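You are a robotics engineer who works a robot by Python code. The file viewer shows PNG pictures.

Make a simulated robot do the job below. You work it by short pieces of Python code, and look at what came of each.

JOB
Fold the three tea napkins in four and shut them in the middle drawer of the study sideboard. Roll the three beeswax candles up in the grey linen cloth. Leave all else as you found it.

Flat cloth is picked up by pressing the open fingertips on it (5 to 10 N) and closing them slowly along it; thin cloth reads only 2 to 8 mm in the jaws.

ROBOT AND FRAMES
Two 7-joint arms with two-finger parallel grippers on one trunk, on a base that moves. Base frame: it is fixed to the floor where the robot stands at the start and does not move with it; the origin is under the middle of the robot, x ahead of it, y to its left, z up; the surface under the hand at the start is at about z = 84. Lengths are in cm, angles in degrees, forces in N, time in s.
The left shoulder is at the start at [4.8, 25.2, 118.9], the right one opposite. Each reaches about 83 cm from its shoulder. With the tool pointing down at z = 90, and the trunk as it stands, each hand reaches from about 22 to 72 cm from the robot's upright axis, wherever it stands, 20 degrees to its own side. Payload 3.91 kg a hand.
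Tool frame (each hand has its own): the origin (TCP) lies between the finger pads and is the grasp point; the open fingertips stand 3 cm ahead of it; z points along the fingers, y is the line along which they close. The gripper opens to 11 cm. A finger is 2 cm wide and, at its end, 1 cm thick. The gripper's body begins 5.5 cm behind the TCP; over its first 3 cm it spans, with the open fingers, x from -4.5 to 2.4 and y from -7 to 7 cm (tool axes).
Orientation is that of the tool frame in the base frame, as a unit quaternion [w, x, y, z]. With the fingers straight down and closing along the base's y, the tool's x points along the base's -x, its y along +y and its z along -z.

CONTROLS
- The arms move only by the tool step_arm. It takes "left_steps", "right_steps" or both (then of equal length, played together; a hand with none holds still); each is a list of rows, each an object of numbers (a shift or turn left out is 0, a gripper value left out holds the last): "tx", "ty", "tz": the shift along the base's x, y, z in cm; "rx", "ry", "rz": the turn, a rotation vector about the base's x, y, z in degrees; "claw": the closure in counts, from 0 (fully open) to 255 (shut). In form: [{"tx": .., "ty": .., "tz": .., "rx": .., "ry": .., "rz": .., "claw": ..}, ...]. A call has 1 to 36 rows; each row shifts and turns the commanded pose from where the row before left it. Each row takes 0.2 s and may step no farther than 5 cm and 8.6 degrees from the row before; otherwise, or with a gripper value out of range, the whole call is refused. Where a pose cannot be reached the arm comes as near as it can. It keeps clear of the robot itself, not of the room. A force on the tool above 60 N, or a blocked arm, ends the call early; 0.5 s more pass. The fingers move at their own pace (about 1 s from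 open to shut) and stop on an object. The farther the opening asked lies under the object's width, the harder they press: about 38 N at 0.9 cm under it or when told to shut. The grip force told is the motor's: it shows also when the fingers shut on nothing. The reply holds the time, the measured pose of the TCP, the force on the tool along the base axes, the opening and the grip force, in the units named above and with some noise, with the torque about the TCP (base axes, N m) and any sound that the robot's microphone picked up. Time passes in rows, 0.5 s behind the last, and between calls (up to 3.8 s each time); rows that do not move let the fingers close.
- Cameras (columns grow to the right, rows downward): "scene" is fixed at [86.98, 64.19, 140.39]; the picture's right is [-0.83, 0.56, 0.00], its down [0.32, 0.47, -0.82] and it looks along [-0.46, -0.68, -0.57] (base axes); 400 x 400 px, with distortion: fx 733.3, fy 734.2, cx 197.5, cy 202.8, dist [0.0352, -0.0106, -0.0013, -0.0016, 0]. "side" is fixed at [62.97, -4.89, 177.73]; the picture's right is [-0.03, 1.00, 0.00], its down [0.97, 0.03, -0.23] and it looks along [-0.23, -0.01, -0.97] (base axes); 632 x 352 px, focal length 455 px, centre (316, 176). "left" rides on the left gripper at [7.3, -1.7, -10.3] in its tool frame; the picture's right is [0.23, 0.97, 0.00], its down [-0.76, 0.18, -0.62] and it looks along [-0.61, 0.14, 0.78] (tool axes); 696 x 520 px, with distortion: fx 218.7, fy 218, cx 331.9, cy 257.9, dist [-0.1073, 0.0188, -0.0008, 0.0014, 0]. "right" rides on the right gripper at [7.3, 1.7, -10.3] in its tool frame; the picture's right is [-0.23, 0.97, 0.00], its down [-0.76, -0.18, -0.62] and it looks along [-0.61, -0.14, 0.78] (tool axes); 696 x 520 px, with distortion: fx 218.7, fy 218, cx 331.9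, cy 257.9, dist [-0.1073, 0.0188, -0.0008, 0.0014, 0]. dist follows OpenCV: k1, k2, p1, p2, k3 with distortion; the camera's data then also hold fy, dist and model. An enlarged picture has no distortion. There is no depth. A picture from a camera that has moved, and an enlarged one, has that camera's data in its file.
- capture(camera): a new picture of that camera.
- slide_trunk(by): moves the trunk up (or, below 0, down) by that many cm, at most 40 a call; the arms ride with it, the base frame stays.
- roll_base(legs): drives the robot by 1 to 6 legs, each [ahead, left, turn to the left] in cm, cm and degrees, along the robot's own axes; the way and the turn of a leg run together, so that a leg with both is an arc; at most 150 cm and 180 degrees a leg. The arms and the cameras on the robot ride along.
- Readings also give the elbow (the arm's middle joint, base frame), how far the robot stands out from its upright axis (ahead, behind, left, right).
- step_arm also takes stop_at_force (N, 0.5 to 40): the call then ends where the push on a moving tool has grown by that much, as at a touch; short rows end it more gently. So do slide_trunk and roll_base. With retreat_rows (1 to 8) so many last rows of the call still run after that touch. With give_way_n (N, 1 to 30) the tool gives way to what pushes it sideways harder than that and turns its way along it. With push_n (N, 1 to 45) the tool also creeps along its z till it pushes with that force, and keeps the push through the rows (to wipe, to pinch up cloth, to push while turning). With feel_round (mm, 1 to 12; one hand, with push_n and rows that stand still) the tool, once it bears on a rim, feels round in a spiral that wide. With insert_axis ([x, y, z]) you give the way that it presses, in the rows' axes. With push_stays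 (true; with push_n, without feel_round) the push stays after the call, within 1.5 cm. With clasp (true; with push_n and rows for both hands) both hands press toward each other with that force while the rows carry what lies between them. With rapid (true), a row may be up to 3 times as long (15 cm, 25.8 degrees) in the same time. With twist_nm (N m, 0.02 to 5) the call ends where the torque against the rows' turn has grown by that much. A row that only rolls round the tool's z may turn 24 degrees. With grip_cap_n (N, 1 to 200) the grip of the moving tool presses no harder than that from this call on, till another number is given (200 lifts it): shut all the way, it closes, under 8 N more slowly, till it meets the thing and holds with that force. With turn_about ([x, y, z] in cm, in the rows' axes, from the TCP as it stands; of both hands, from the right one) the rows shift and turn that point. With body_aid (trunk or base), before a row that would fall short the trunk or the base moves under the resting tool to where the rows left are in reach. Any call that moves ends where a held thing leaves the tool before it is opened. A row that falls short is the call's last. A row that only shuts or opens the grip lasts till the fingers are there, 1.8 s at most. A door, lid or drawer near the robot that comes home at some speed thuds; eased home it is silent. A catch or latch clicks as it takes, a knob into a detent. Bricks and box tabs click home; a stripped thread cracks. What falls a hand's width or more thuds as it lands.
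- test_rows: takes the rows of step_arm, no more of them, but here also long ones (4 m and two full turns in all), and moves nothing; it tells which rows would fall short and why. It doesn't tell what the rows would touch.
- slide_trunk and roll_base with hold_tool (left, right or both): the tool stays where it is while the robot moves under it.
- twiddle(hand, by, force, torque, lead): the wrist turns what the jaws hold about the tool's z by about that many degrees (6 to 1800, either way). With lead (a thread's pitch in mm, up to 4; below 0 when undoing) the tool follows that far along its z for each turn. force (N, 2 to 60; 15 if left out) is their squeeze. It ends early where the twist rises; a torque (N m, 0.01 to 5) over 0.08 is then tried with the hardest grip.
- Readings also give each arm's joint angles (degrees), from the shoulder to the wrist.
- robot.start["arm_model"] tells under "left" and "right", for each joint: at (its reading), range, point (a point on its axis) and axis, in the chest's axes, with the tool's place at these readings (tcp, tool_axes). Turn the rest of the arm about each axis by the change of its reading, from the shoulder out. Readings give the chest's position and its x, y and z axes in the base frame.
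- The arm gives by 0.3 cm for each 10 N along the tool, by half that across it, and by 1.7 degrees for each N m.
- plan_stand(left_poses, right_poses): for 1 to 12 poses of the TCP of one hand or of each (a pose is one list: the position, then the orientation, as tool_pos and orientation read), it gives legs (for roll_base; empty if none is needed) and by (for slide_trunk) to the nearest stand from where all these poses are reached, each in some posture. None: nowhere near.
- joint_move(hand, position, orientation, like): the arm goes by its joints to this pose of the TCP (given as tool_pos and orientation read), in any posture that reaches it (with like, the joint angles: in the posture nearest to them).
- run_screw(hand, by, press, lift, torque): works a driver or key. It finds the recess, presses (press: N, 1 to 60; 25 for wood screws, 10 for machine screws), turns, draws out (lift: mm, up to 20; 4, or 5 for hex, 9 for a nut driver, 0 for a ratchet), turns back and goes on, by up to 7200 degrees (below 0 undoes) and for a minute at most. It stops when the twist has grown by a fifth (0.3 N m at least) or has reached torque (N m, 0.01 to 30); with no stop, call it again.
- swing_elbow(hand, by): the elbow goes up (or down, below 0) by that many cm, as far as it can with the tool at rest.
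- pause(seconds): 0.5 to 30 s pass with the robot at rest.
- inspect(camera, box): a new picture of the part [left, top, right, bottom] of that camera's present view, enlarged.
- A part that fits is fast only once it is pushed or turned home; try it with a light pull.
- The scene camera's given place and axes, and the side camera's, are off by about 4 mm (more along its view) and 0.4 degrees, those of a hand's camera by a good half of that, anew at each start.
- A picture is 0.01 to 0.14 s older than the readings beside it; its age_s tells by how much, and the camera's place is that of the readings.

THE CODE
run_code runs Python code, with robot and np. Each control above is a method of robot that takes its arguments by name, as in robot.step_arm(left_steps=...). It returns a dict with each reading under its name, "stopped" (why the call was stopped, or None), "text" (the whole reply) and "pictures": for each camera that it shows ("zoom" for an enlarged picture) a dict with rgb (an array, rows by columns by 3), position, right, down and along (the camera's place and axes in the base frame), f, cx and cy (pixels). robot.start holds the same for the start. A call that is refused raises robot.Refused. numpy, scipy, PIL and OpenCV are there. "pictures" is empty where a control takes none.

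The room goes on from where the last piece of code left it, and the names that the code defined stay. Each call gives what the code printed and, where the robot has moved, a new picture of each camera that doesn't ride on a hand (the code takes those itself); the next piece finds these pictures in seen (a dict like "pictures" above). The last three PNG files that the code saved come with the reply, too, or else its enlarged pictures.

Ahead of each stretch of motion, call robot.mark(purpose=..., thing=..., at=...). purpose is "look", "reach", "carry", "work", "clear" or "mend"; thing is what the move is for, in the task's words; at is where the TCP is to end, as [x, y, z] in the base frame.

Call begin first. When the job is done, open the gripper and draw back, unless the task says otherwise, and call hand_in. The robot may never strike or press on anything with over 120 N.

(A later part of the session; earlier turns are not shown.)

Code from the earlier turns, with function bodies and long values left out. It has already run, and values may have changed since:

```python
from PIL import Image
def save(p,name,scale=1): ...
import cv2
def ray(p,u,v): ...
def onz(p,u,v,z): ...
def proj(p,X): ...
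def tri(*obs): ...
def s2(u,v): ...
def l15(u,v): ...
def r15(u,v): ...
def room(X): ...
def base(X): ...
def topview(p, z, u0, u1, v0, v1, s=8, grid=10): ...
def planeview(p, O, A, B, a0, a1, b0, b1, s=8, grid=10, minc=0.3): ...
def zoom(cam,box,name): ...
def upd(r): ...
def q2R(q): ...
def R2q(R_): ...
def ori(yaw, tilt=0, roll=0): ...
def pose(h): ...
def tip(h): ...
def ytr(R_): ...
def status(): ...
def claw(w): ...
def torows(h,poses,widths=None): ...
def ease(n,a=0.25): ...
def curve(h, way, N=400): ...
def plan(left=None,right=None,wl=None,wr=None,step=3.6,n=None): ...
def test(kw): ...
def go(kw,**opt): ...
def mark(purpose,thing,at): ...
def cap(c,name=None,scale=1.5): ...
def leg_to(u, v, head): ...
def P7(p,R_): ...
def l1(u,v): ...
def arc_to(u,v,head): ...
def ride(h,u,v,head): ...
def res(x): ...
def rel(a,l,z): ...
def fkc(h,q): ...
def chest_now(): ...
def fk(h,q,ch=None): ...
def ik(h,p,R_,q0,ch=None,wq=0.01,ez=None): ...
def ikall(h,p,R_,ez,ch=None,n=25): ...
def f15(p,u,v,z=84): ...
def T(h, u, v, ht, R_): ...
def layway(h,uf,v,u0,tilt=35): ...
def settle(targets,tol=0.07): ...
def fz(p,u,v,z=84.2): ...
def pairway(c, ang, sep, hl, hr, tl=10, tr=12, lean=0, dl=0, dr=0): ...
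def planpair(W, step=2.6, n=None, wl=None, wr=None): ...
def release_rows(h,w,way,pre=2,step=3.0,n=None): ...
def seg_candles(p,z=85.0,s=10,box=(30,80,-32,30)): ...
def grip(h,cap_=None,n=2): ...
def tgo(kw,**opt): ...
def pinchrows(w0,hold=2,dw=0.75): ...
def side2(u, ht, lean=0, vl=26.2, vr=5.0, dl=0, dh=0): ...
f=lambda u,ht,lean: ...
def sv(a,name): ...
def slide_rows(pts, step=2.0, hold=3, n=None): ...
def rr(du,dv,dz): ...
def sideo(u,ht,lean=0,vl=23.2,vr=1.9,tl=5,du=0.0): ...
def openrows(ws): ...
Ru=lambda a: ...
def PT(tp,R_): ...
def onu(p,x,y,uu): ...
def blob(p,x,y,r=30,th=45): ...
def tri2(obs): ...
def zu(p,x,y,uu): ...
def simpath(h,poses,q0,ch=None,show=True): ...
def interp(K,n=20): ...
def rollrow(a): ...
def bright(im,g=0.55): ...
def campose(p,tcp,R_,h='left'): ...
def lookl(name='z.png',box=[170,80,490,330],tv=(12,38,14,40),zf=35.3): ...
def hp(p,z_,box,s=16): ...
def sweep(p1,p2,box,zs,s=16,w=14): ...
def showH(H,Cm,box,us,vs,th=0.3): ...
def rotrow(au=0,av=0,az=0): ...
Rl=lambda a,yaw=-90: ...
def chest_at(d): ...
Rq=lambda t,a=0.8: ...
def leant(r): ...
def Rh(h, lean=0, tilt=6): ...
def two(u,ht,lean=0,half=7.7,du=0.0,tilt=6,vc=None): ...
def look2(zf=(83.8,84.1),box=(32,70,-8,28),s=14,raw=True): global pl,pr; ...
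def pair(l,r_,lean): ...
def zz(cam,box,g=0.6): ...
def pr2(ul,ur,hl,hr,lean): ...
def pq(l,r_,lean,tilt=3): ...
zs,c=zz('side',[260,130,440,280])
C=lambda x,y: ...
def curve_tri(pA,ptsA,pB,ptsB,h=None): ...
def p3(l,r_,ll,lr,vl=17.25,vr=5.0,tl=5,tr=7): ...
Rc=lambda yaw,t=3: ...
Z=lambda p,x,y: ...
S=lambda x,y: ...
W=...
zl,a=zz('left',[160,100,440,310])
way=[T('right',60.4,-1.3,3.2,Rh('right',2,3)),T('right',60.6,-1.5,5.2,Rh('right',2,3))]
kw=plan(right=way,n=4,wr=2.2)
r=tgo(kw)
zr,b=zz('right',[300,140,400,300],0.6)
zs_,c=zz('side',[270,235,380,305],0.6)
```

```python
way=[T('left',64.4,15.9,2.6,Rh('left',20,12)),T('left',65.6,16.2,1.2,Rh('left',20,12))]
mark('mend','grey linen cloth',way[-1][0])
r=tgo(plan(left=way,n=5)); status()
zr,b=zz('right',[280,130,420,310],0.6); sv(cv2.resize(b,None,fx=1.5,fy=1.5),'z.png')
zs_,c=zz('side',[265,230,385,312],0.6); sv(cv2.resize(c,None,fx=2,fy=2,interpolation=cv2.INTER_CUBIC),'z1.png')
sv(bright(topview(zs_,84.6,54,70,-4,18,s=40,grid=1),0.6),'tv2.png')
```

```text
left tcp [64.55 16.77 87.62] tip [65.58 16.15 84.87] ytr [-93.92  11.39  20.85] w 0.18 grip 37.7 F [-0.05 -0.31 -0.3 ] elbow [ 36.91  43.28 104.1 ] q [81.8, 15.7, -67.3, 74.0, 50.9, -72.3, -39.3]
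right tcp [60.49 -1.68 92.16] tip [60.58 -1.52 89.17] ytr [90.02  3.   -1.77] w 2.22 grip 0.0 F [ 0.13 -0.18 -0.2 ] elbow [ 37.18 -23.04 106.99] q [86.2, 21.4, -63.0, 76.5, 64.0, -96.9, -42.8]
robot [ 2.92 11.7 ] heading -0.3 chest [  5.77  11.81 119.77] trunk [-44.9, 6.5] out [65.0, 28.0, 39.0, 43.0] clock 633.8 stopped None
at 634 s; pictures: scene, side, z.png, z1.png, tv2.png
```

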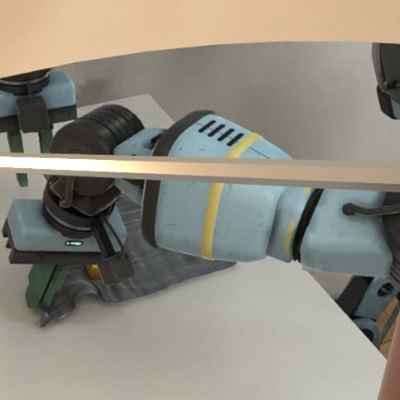

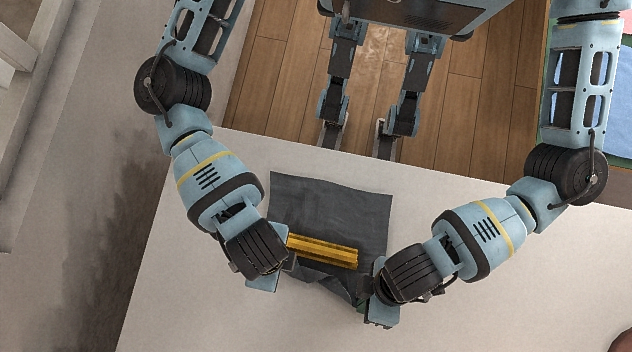

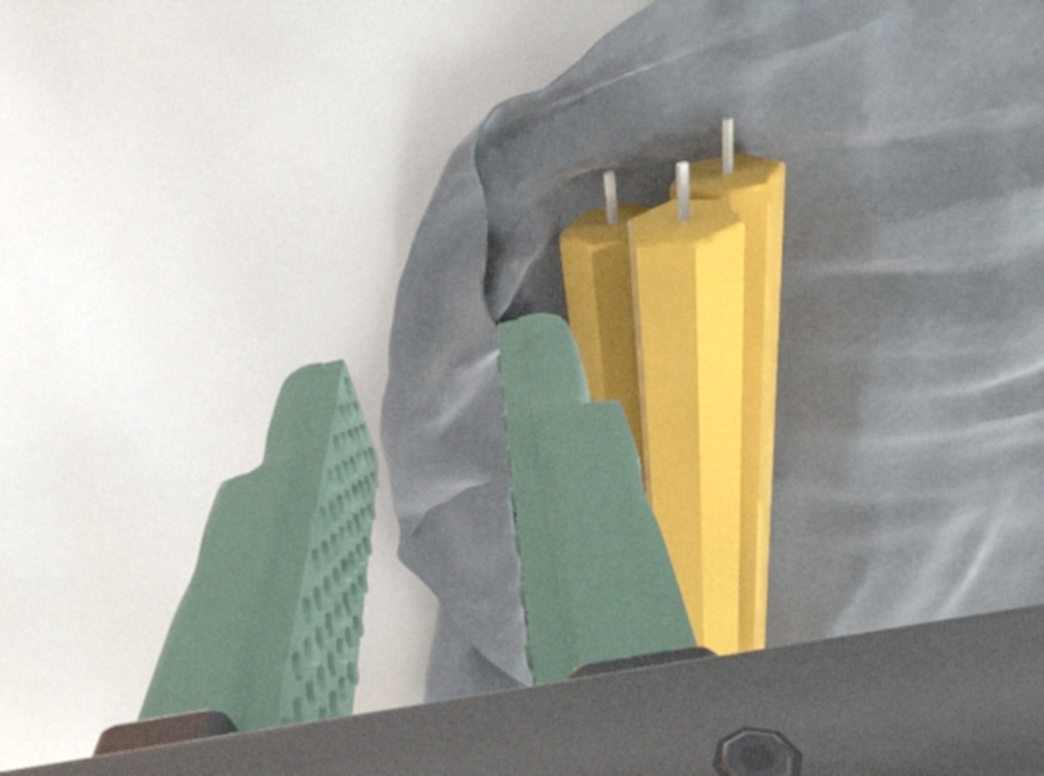

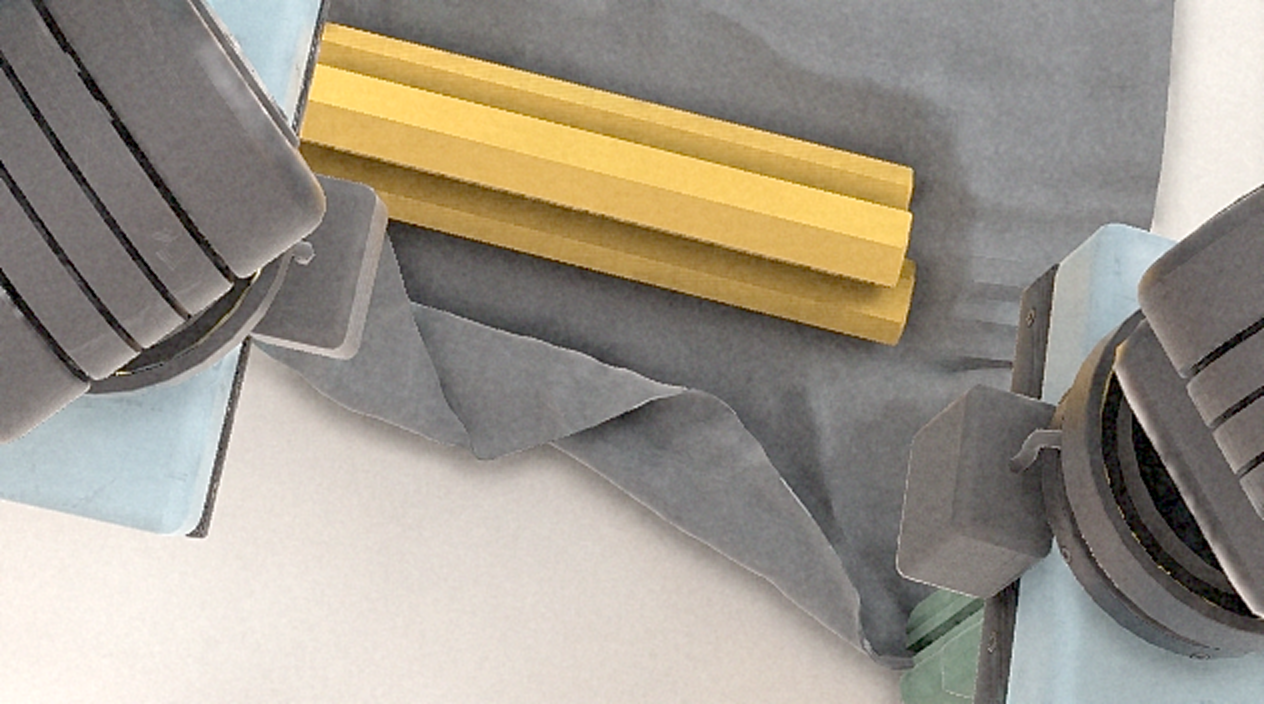

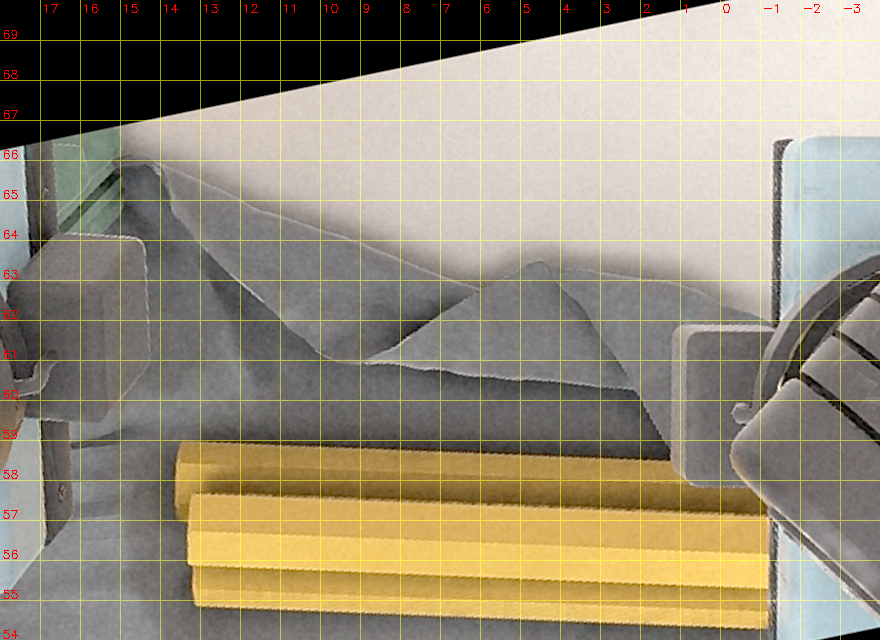

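```python
way=[T('right',63.0,-6.0,6.0,Rh('right',8,8))]
mark('look','grey linen cloth',way[-1][0])
r=tgo(plan(right=way,n=4)); status()
zr,b=zz('right',[310,170,440,300],0.6); sv(cv2.resize(b,None,fx=1.5,fy=1.5),'z.png')
zs_,c=zz('side',[255,225,365,300],0.6); sv(cv2.resize(c,None,fx=2,fy=2,interpolation=cv2.INTER_CUBIC),'z1.png')
sv(bright(topview(zs_,84.6,54,68,-9,12,s=40,grid=1),0.6),'tv2.png')
```

```text
left tcp [64.54 16.81 87.6 ] tip [65.57 16.18 84.85] ytr [-93.92  11.39  20.85] w 0.18 grip 37.5 F [ 0.09 -0.49 -0.4 ] elbow [ 36.91  43.28 104.1 ] q [81.8, 15.7, -67.3, 74.1, 50.9, -72.4, -39.3]
right tcp [62.63 -6.51 93.05] tip [63.05 -6.09 90.11] ytr [91.14  7.89 -8.11] w 2.22 grip 0.1 F [ 0.04 -0.81 -0.3 ] elbow [ 35.4  -27.25 106.9 ] q [84.3, 28.8, -59.0, 79.4, 64.3, -90.2, -49.0]
robot [ 2.92 11.7 ] heading -0.3 chest [  5.78  11.82 119.77] trunk [-44.9, 6.5] out [65.0, 28.0, 40.0, 47.0] clock 635.0 stopped None
at 635 s; pictures: scene, side, z.png, z1.png, tv2.png
```

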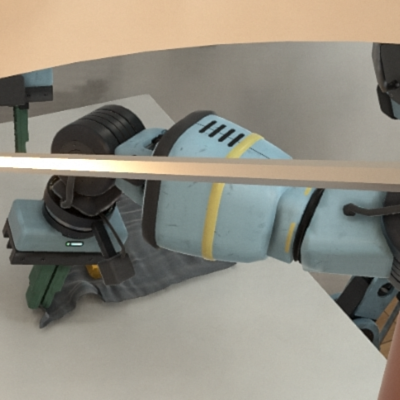

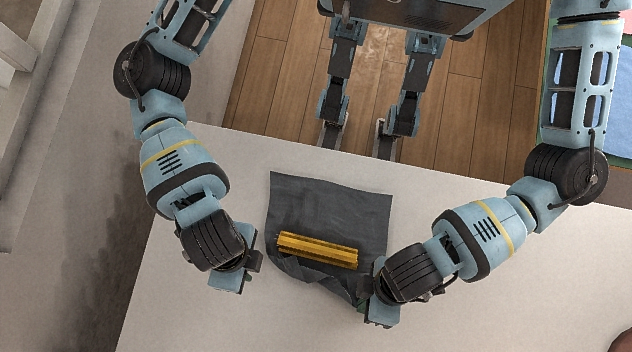

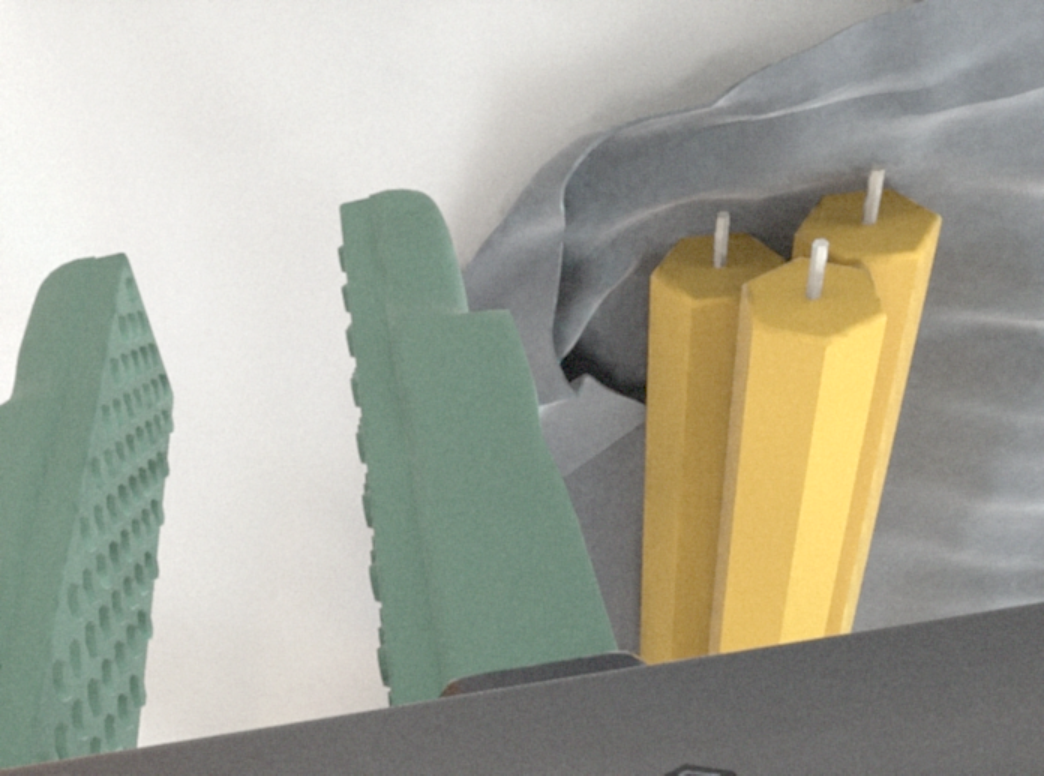

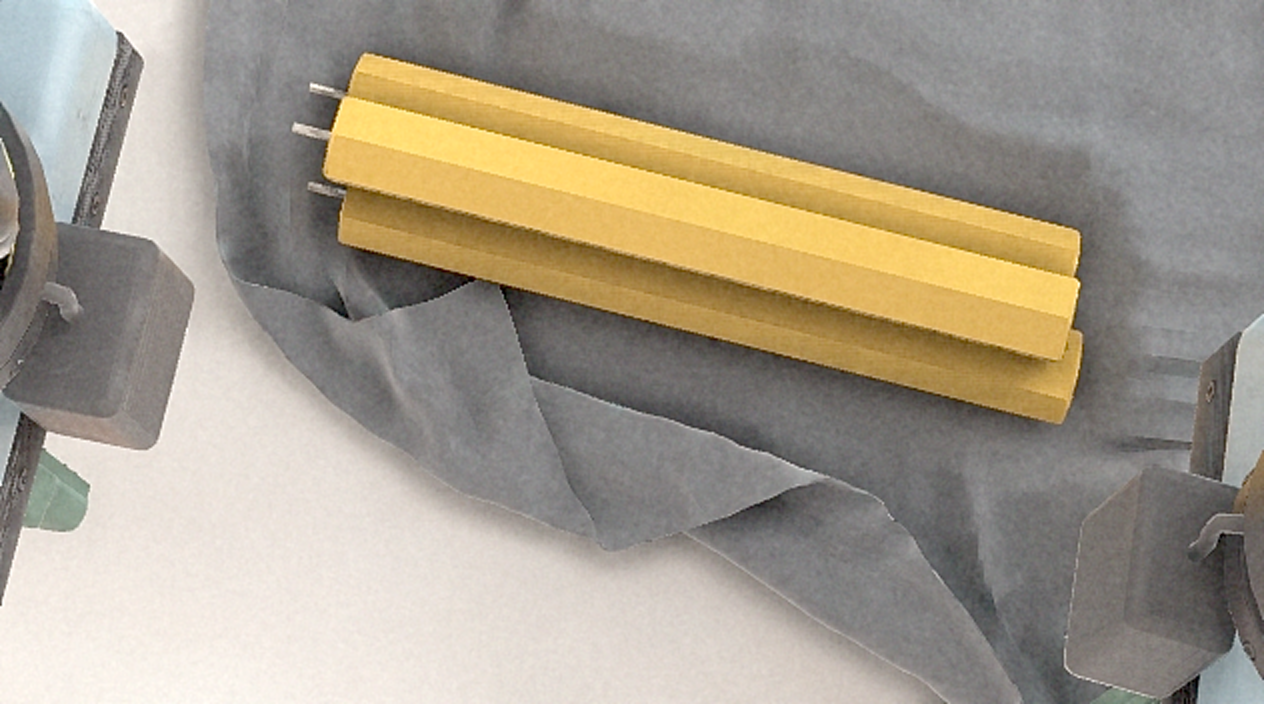

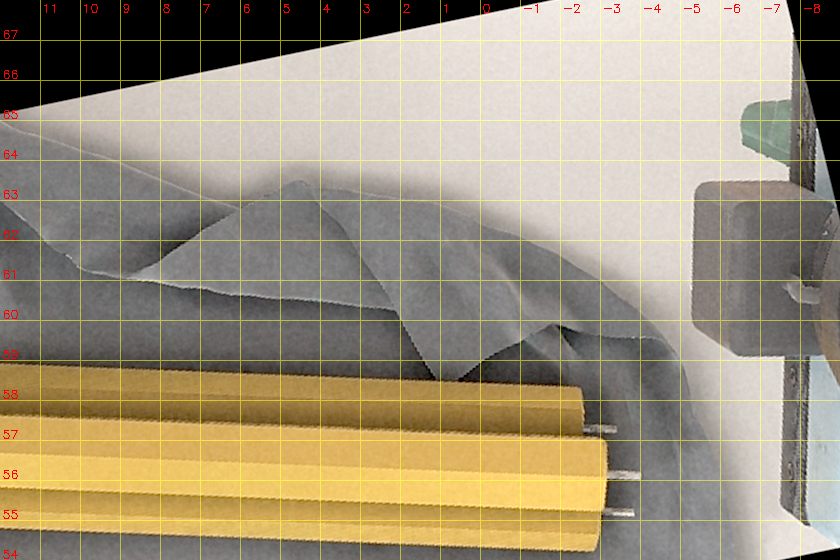

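```python
curve_tri(zr,np.array([(645,402),(610,388),(583,373),(575,392),(556,355),(560,280),(563,215),(572,175),(610,132),(715,105)])/1.5,zs_,np.array([(490,278),(470,283),(420,303),(360,321),(335,312),(300,296),(240,281),(220,255),(213,180),(205,100)])/2)
print('far edge'); curve_tri(zr,np.array([(645,420),(600,448),(565,472)])/1.5,zs_,np.array([(500,285),(530,375),(570,480),(600,545)])/2)
print('fold'); curve_tri(zr,np.array([(545,165),(505,215),(470,262)])/1.5,zs_,np.array([(240,300),(290,365),(370,430),(470,497),(590,538)])/2)
```

```text
[58.66 -4.48 90.28] 0.04 
[59.06 -4.38 89.87] 0.0 
[59.25 -0.44 85.04] 0.0 
[59.47 -4.14 89.61] 0.0 
[59.68 -1.19 85.38] 0.0 
[59.54 -4.21 87.35] 0.0 
[59.42 -4.45 86.16] 0.01 
[59.26 -4.68 85.53] 0.01 
[58.19  0.12 76.62] 0.0 
[57.29 -5.44 85.48] 0.01 
far edge
[58.37  1.13 84.71] 0.31 
[59.03  1.44 85.01] 0.01 
[59.69  1.84 85.15] 0.0 
fold
[59.79 -4.29 84.52] 0.34 
[60.28 -3.86 85.1 ] 0.0 
[60.9  -3.1  85.14] 0.01
at 635 s; pictures: none, as the robot has not moved
```

```python
way=[T('right',60.9,-4.1,3.4,Rh('right',2,5)),T('right',60.35,-3.6,2.0,Rh('right',0,4)),T('right',60.35,-3.6,0.65,Rh('right',0,4))]
mark('mend','grey linen cloth',way[-1][0])
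r=tgo(plan(right=way,step=1.6,wr=2.8)); status()
zr,b=zz('right',[270,130,420,280],0.6); sv(cv2.resize(b,None,fx=1.5,fy=1.5),'z.png')
```

```text
left tcp [64.54 16.81 87.62] tip [65.57 16.18 84.87] ytr [-93.92  11.39  20.85] w 0.18 grip 38.1 F [-0.11 -0.53 -0.4 ] elbow [ 36.91  43.28 104.1 ] q [81.8, 15.7, -67.3, 74.1, 50.9, -72.4, -39.3]
right tcp [60.35 -3.64 87.64] tip [60.34 -3.43 84.65] ytr [90.29  4.05  0.18] w 2.81 grip 0.1 F [ 0.07 -0.39 -0.2 ] elbow [ 36.   -23.78 105.  ] q [82.2, 22.7, -62.8, 73.2, 63.5, -93.1, -47.5]
robot [ 2.91 11.71] heading -0.3 chest [  5.77  11.83 119.77] trunk [-44.9, 6.5] out [65.0, 28.0, 40.0, 44.0] clock 636.8 stopped None
at 637 s; pictures: scene, side, z.png
```

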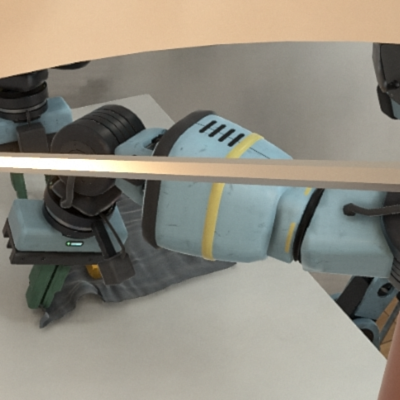

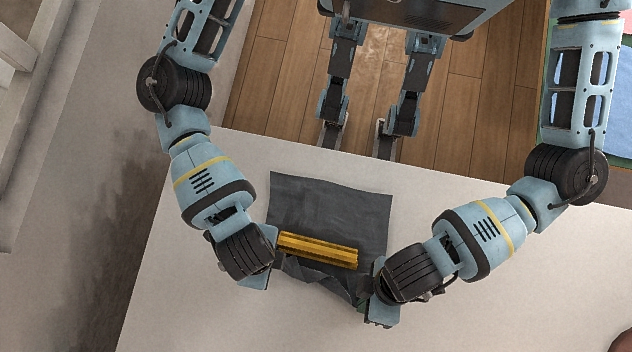

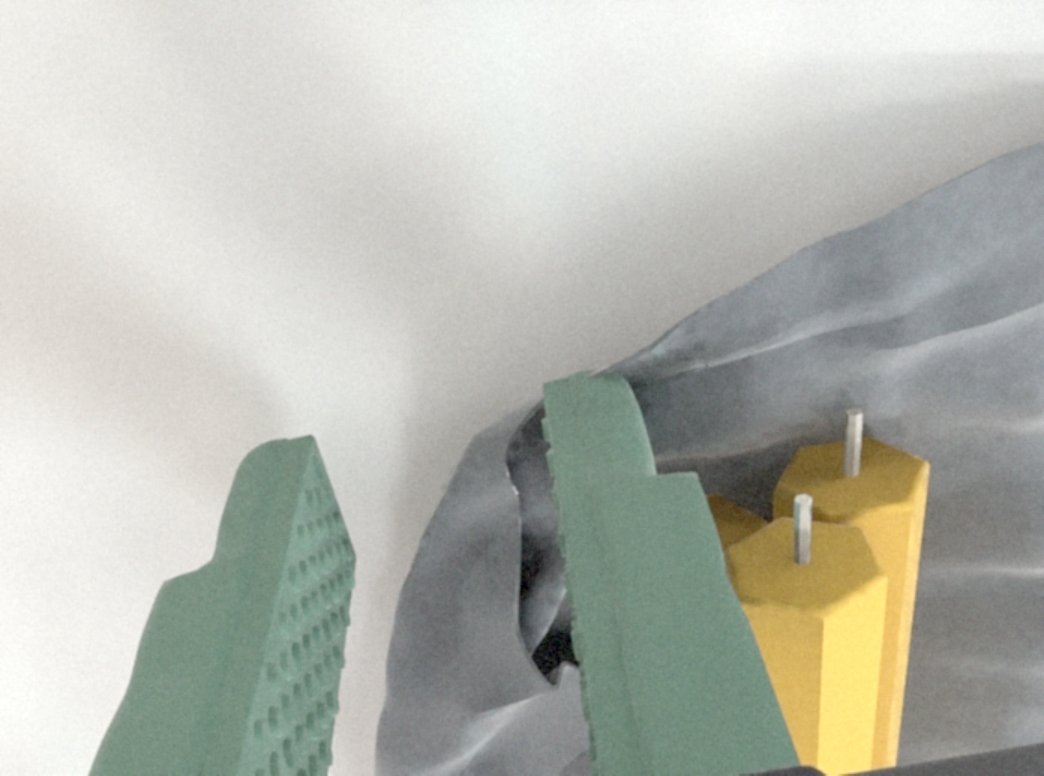

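```python
import inspect as _i
status()
```

```text
left tcp [64.54 16.81 87.62] tip [65.57 16.18 84.87] ytr [-93.92  11.39  20.85] w 0.18 grip 38.1 F [-0.11 -0.53 -0.4 ] elbow [ 36.91  43.28 104.1 ] q [81.8, 15.7, -67.3, 74.1, 50.9, -72.4, -39.3]
right tcp [60.35 -3.64 87.64] tip [60.34 -3.43 84.65] ytr [90.29  4.05  0.18] w 2.81 grip 0.1 F [ 0.07 -0.39 -0.2 ] elbow [ 36.   -23.78 105.  ] q [82.2, 22.7, -62.8, 73.2, 63.5, -93.1, -47.5]
robot [ 2.91 11.71] heading -0.3 chest [  5.77  11.83 119.77] trunk [-44.9, 6.5] out [65.0, 28.0, 40.0, 44.0] clock 636.8 stopped None
at 637 s; pictures: none, as the robot has not moved
```

```python
import dis
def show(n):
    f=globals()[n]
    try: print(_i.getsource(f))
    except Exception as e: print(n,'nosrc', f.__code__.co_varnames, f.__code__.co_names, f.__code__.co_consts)
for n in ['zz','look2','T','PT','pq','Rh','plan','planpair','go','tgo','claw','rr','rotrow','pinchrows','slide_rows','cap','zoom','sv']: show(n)
look2(box=(38,74,-14,24),s=18)
```

```text
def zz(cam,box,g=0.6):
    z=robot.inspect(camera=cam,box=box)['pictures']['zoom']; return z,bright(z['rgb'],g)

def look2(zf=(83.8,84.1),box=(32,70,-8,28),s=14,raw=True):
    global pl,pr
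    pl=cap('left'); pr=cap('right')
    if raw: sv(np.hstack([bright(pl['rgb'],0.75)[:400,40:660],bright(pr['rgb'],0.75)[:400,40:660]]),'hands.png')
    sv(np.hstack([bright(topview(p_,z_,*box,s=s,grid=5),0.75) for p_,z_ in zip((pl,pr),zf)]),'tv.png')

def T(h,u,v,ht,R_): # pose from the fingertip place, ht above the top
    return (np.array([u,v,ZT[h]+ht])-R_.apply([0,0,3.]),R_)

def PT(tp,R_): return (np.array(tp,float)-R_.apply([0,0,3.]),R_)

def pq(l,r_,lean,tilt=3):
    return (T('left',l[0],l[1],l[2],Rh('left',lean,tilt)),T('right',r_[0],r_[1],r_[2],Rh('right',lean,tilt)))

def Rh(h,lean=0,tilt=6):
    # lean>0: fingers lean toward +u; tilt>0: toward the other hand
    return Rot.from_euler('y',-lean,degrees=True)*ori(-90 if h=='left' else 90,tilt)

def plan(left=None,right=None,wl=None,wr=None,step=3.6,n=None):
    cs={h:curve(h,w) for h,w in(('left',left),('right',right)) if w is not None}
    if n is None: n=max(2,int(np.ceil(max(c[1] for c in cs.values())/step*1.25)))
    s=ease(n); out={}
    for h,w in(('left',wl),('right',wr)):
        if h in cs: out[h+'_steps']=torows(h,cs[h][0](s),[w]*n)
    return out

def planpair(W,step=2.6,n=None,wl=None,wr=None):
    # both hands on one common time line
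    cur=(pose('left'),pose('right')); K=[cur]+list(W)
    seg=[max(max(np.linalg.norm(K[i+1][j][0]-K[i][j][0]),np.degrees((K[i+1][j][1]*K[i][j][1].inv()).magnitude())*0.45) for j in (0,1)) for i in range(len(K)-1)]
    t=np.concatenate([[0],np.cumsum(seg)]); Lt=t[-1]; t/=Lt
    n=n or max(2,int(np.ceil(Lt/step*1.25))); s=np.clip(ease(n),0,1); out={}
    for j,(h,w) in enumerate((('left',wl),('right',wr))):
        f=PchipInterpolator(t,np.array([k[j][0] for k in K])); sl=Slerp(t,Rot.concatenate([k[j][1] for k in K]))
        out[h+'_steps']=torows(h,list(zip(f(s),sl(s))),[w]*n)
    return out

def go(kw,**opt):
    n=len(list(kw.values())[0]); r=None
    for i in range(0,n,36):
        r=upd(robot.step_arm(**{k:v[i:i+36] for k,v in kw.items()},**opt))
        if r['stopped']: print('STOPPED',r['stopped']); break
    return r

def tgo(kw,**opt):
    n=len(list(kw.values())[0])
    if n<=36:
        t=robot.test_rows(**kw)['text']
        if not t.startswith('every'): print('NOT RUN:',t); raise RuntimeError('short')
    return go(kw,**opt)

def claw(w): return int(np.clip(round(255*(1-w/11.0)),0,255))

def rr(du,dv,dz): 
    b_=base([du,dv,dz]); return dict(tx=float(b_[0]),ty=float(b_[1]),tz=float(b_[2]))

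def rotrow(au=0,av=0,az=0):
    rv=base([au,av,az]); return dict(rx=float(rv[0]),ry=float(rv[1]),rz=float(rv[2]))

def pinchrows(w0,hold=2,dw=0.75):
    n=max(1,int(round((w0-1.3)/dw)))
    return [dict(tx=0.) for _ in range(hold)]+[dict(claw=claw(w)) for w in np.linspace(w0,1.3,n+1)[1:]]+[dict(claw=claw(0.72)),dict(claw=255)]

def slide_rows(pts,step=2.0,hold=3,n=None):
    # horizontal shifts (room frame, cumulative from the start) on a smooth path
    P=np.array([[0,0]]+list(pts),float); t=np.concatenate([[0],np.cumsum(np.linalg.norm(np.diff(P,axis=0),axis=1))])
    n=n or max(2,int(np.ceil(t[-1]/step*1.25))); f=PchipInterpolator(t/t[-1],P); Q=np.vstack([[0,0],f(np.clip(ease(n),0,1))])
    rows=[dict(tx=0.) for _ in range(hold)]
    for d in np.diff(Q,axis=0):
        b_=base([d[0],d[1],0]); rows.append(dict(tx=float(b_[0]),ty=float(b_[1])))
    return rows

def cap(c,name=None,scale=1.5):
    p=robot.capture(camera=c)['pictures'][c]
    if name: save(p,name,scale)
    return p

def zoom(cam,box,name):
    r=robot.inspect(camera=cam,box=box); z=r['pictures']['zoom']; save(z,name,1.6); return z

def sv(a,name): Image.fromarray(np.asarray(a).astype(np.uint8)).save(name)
at 637 s; pictures: hands.png, tv.png
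```

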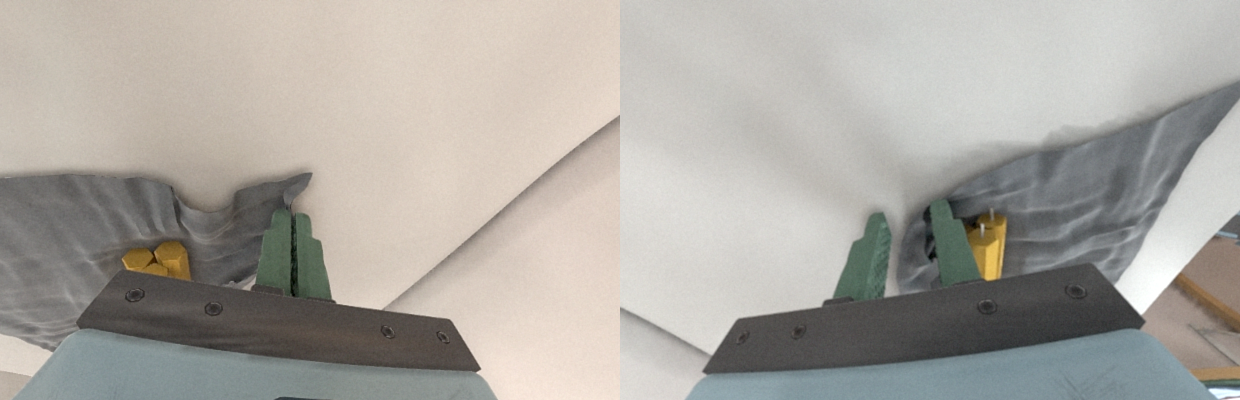

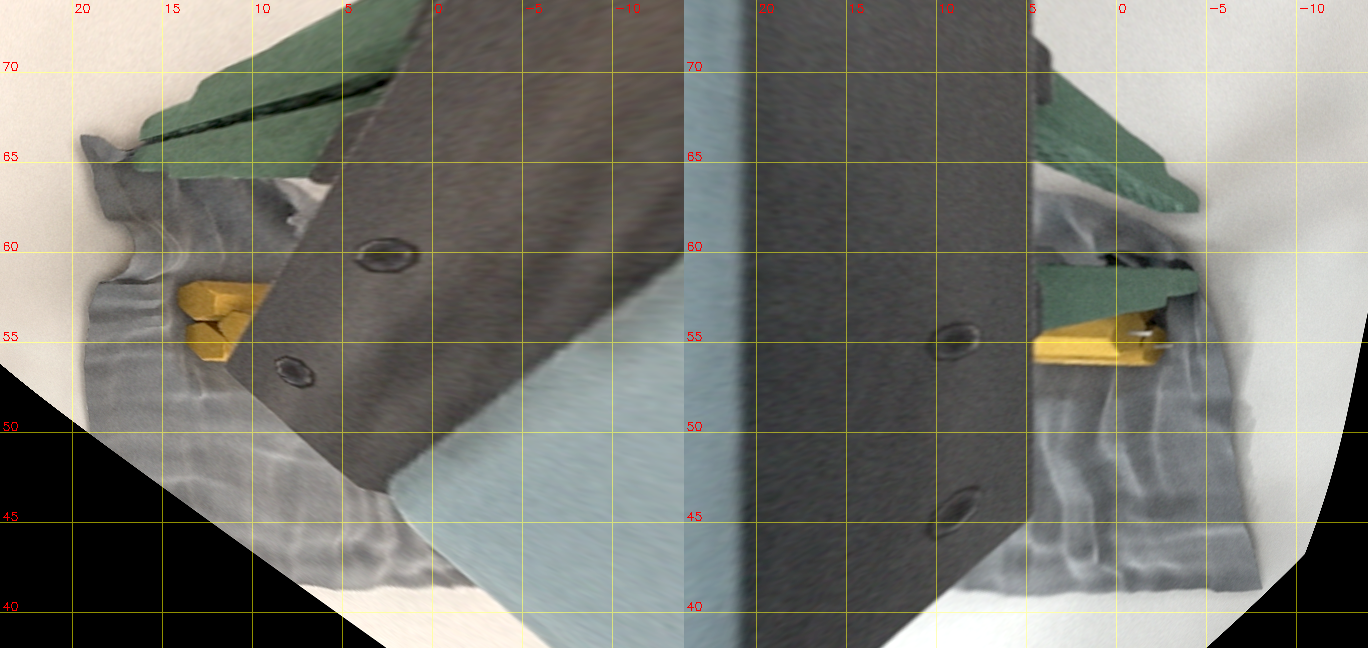

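```python
ps=cap('side'); pc=cap('scene')
def boxof(p,pts,m=6):
    q=np.array([proj(p,np.array(x,float)) for x in pts]); return [int(q[:,0].min()-m),int(q[:,1].min()-m),int(q[:,0].max()+m),int(q[:,1].max()+m)]
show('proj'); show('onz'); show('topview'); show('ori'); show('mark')
pts=[(40,-10,84),(40,21,84),(70,-10,84),(70,21,84)]
print(boxof(ps,pts),boxof(pc,pts))
sv(np.hstack([ps['rgb'],np.array(Image.fromarray(pc['rgb']).resize((352,352)))]),'fixed.png')
```

```text
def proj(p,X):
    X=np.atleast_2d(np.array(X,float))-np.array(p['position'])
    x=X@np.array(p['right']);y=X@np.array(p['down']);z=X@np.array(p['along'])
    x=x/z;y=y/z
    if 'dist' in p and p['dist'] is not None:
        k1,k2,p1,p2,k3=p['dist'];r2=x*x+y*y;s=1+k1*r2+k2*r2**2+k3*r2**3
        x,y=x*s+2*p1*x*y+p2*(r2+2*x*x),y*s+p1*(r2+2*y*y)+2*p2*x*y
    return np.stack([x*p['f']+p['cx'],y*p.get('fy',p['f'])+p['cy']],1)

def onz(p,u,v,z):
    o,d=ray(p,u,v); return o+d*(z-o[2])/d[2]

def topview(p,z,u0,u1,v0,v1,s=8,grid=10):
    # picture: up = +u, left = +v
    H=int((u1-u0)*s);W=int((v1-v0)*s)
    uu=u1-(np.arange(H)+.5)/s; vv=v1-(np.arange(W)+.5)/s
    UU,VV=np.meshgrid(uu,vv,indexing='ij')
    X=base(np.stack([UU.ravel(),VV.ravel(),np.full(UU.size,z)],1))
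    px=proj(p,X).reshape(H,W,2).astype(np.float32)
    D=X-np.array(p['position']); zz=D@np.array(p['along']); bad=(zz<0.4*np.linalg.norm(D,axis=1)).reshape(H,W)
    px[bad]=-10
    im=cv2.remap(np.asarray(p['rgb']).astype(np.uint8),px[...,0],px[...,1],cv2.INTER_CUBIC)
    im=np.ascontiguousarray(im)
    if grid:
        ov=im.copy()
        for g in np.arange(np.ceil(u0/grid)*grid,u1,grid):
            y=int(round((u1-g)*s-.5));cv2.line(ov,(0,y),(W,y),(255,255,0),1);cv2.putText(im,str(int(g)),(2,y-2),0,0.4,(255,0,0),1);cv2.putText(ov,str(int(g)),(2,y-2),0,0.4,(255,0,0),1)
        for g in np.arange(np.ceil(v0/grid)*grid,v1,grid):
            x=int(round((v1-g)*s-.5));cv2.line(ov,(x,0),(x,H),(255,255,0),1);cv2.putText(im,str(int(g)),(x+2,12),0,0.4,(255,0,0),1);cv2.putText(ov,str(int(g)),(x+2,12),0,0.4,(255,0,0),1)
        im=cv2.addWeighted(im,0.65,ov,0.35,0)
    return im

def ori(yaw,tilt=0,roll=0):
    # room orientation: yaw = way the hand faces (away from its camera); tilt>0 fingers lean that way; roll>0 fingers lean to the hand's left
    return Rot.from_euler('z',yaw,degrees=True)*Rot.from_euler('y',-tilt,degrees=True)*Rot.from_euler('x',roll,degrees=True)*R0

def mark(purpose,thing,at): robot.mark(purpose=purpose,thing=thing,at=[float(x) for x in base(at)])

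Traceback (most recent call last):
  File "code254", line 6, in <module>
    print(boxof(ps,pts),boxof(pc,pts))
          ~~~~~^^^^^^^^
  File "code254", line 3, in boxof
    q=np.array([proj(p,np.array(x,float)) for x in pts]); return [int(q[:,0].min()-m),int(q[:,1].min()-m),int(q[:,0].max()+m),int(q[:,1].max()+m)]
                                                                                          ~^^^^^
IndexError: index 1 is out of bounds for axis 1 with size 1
at 637 s; pictures: none, as the robot has not moved
```

```python
def boxof(p,pts,m=6):
    q=proj(p,base(np.array(pts,float))); H,W=p['rgb'].shape[:2]
    return [max(0,int(q[:,0].min()-m)),max(0,int(q[:,1].min()-m)),min(W,int(q[:,0].max()+m)),min(H,int(q[:,1].max()+m))]
pts=[(40,-10,84),(40,21,84),(70,-10,84),(70,21,84)]
BS=boxof(ps,pts); BC=boxof(pc,pts); print(BS,BC)
def fixed(BS_=None,BC_=None,g=0.65):
    global zs,zc
    zs,a=zz('side',BS_ or BS,g); zc,b=zz('scene',BC_ or BC,g)
    H=640
    a=np.array(Image.fromarray(a.astype(np.uint8)).resize((int(a.shape[1]*H/a.shape[0]),H),Image.BICUBIC)); b=np.array(Image.fromarray(b.astype(np.uint8)).resize((int(b.shape[1]*H/b.shape[0]),H),Image.BICUBIC))
    sv(np.hstack([a,b]),'fixed.png')
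fixed()
```

```text
[223, 152, 413, 340] [0, 141, 269, 353]
at 637 s; pictures: fixed.png
```

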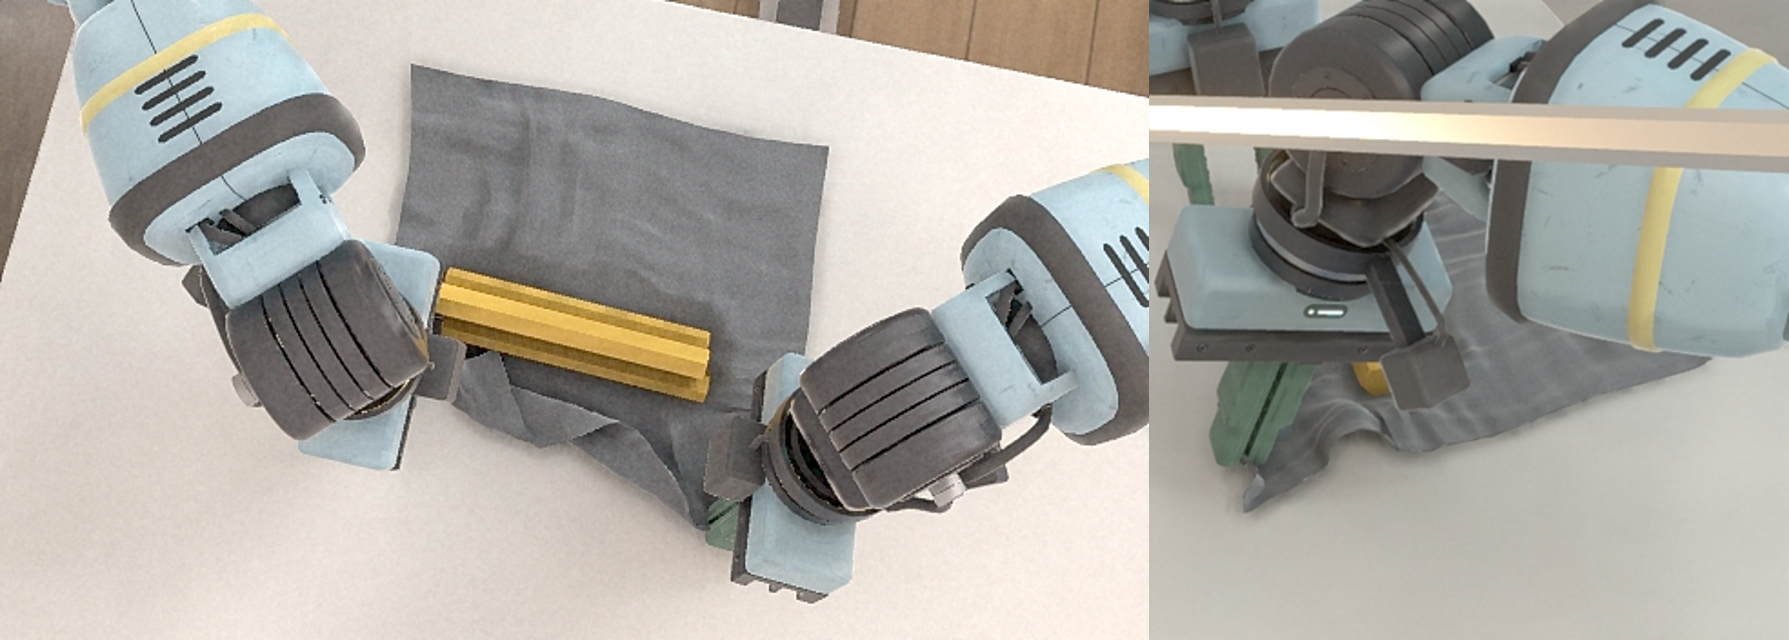

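```python
mark('mend','grey linen cloth',pose('right')[0])
r=go(dict(right_steps=[dict(claw=claw(2.0)),dict(claw=claw(1.3)),dict(claw=claw(0.72)),dict(claw=255)]))
status()
look2(box=(38,74,-14,24),s=18)
z,a=zz('right',[180,150,420,330]); sv(a,'z.png')
```

```text
left tcp [64.54 16.8  87.61] tip [65.57 16.17 84.86] ytr [-93.92  11.39  20.85] w 0.18 grip 37.5 F [-0.09 -0.63 -0.3 ] elbow [ 36.91  43.28 104.1 ] q [81.8, 15.7, -67.3, 74.1, 50.9, -72.4, -39.3]
right tcp [60.34 -3.68 87.63] tip [60.33 -3.46 84.64] ytr [90.29  4.05  0.18] w 0.0 grip 29.3 F [-0.06 -0.21 -0.2 ] elbow [ 36.02 -23.89 104.98] q [82.2, 22.7, -62.8, 73.2, 63.5, -93.0, -47.5]
robot [ 2.92 11.7 ] heading -0.3 chest [  5.77  11.82 119.77] trunk [-44.9, 6.5] out [65.0, 28.0, 40.0, 44.0] clock 638.0 stopped None
at 638 s; pictures: scene, side, hands.png, tv.png, z.png
```

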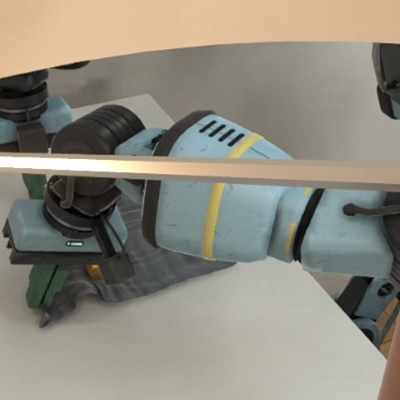

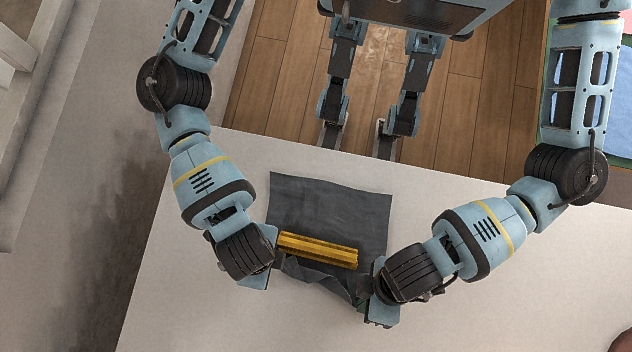

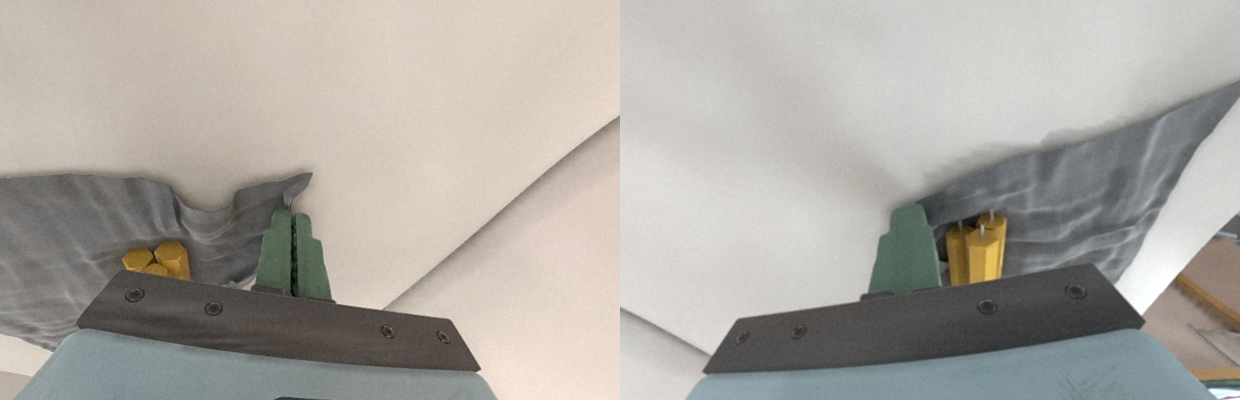

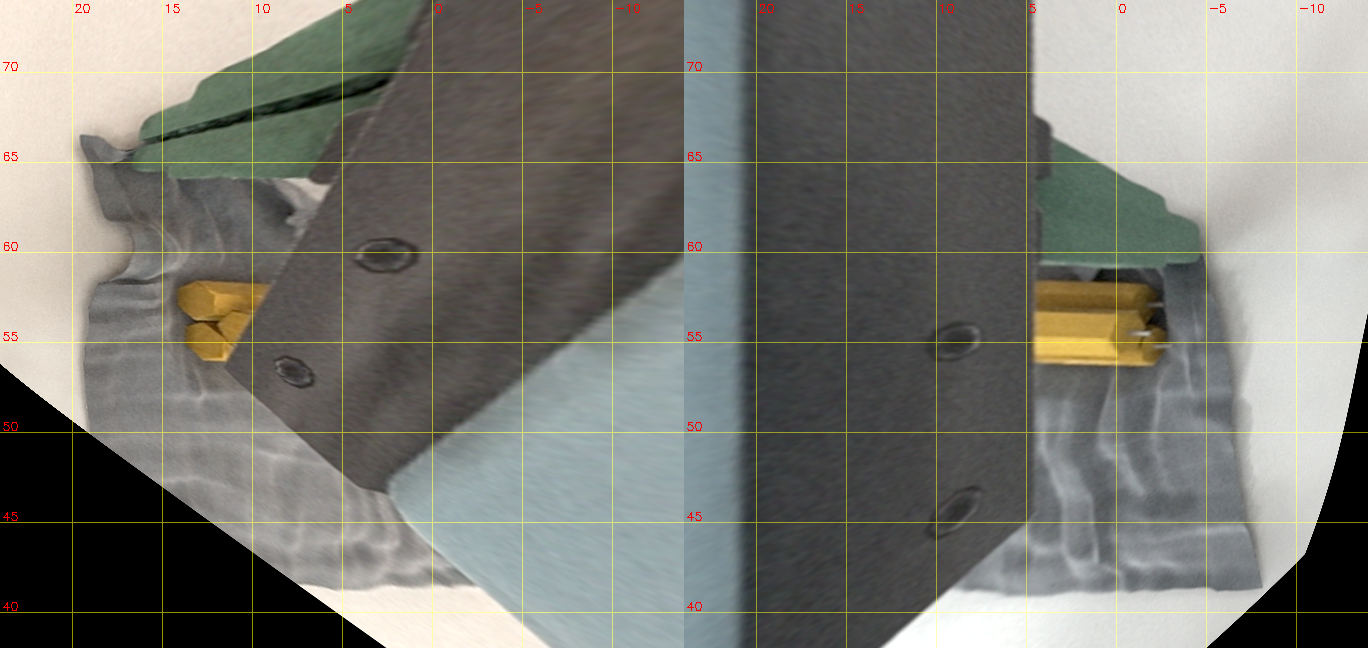

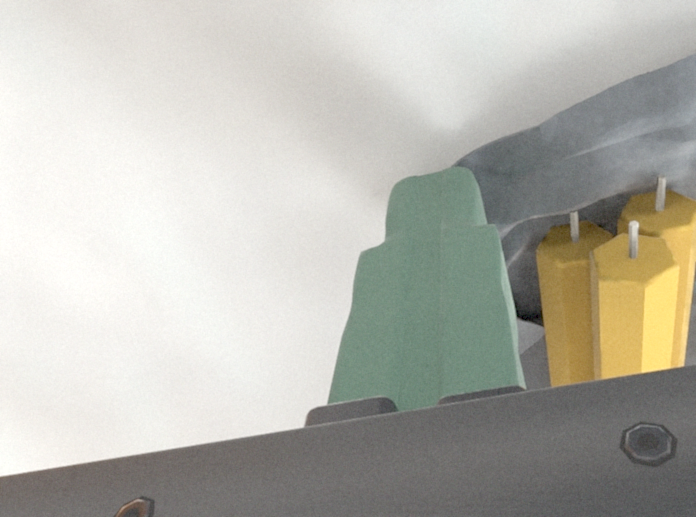

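```python
z1,a=zz('side',[255,215,345,300],0.6); sv(cv2.resize(a.astype(np.uint8),None,fx=1.6,fy=1.6,interpolation=cv2.INTER_CUBIC),'z.png')
z2,b=zz('right',[240,180,370,300],0.55); sv(b,'z2.png')
z3,c=zz('left',[180,130,400,320],0.55); sv(c,'z3.png')
r=upd(robot.pause(seconds=0.5)); status()
```

```text
left tcp [64.54 16.8  87.61] tip [65.57 16.17 84.86] ytr [-93.92  11.39  20.85] w 0.18 grip 38.1 F [-0.11 -0.53 -0.3 ] elbow [ 36.91  43.28 104.1 ] q [81.8, 15.7, -67.3, 74.1, 50.9, -72.4, -39.3]
right tcp [60.34 -3.68 87.62] tip [60.33 -3.46 84.63] ytr [90.29  4.05  0.18] w 0.0 grip 29.2 F [ 0.05 -0.3  -0.3 ] elbow [ 36.02 -23.89 104.98] q [82.2, 22.7, -62.8, 73.2, 63.5, -93.0, -47.5]
robot [ 2.92 11.7 ] heading -0.3 chest [  5.77  11.82 119.77] trunk [-44.9, 6.5] out [65.0, 28.0, 40.0, 44.0] clock 638.5 stopped None
at 639 s; pictures: scene, side, z.png, z2.png, z3.png
```

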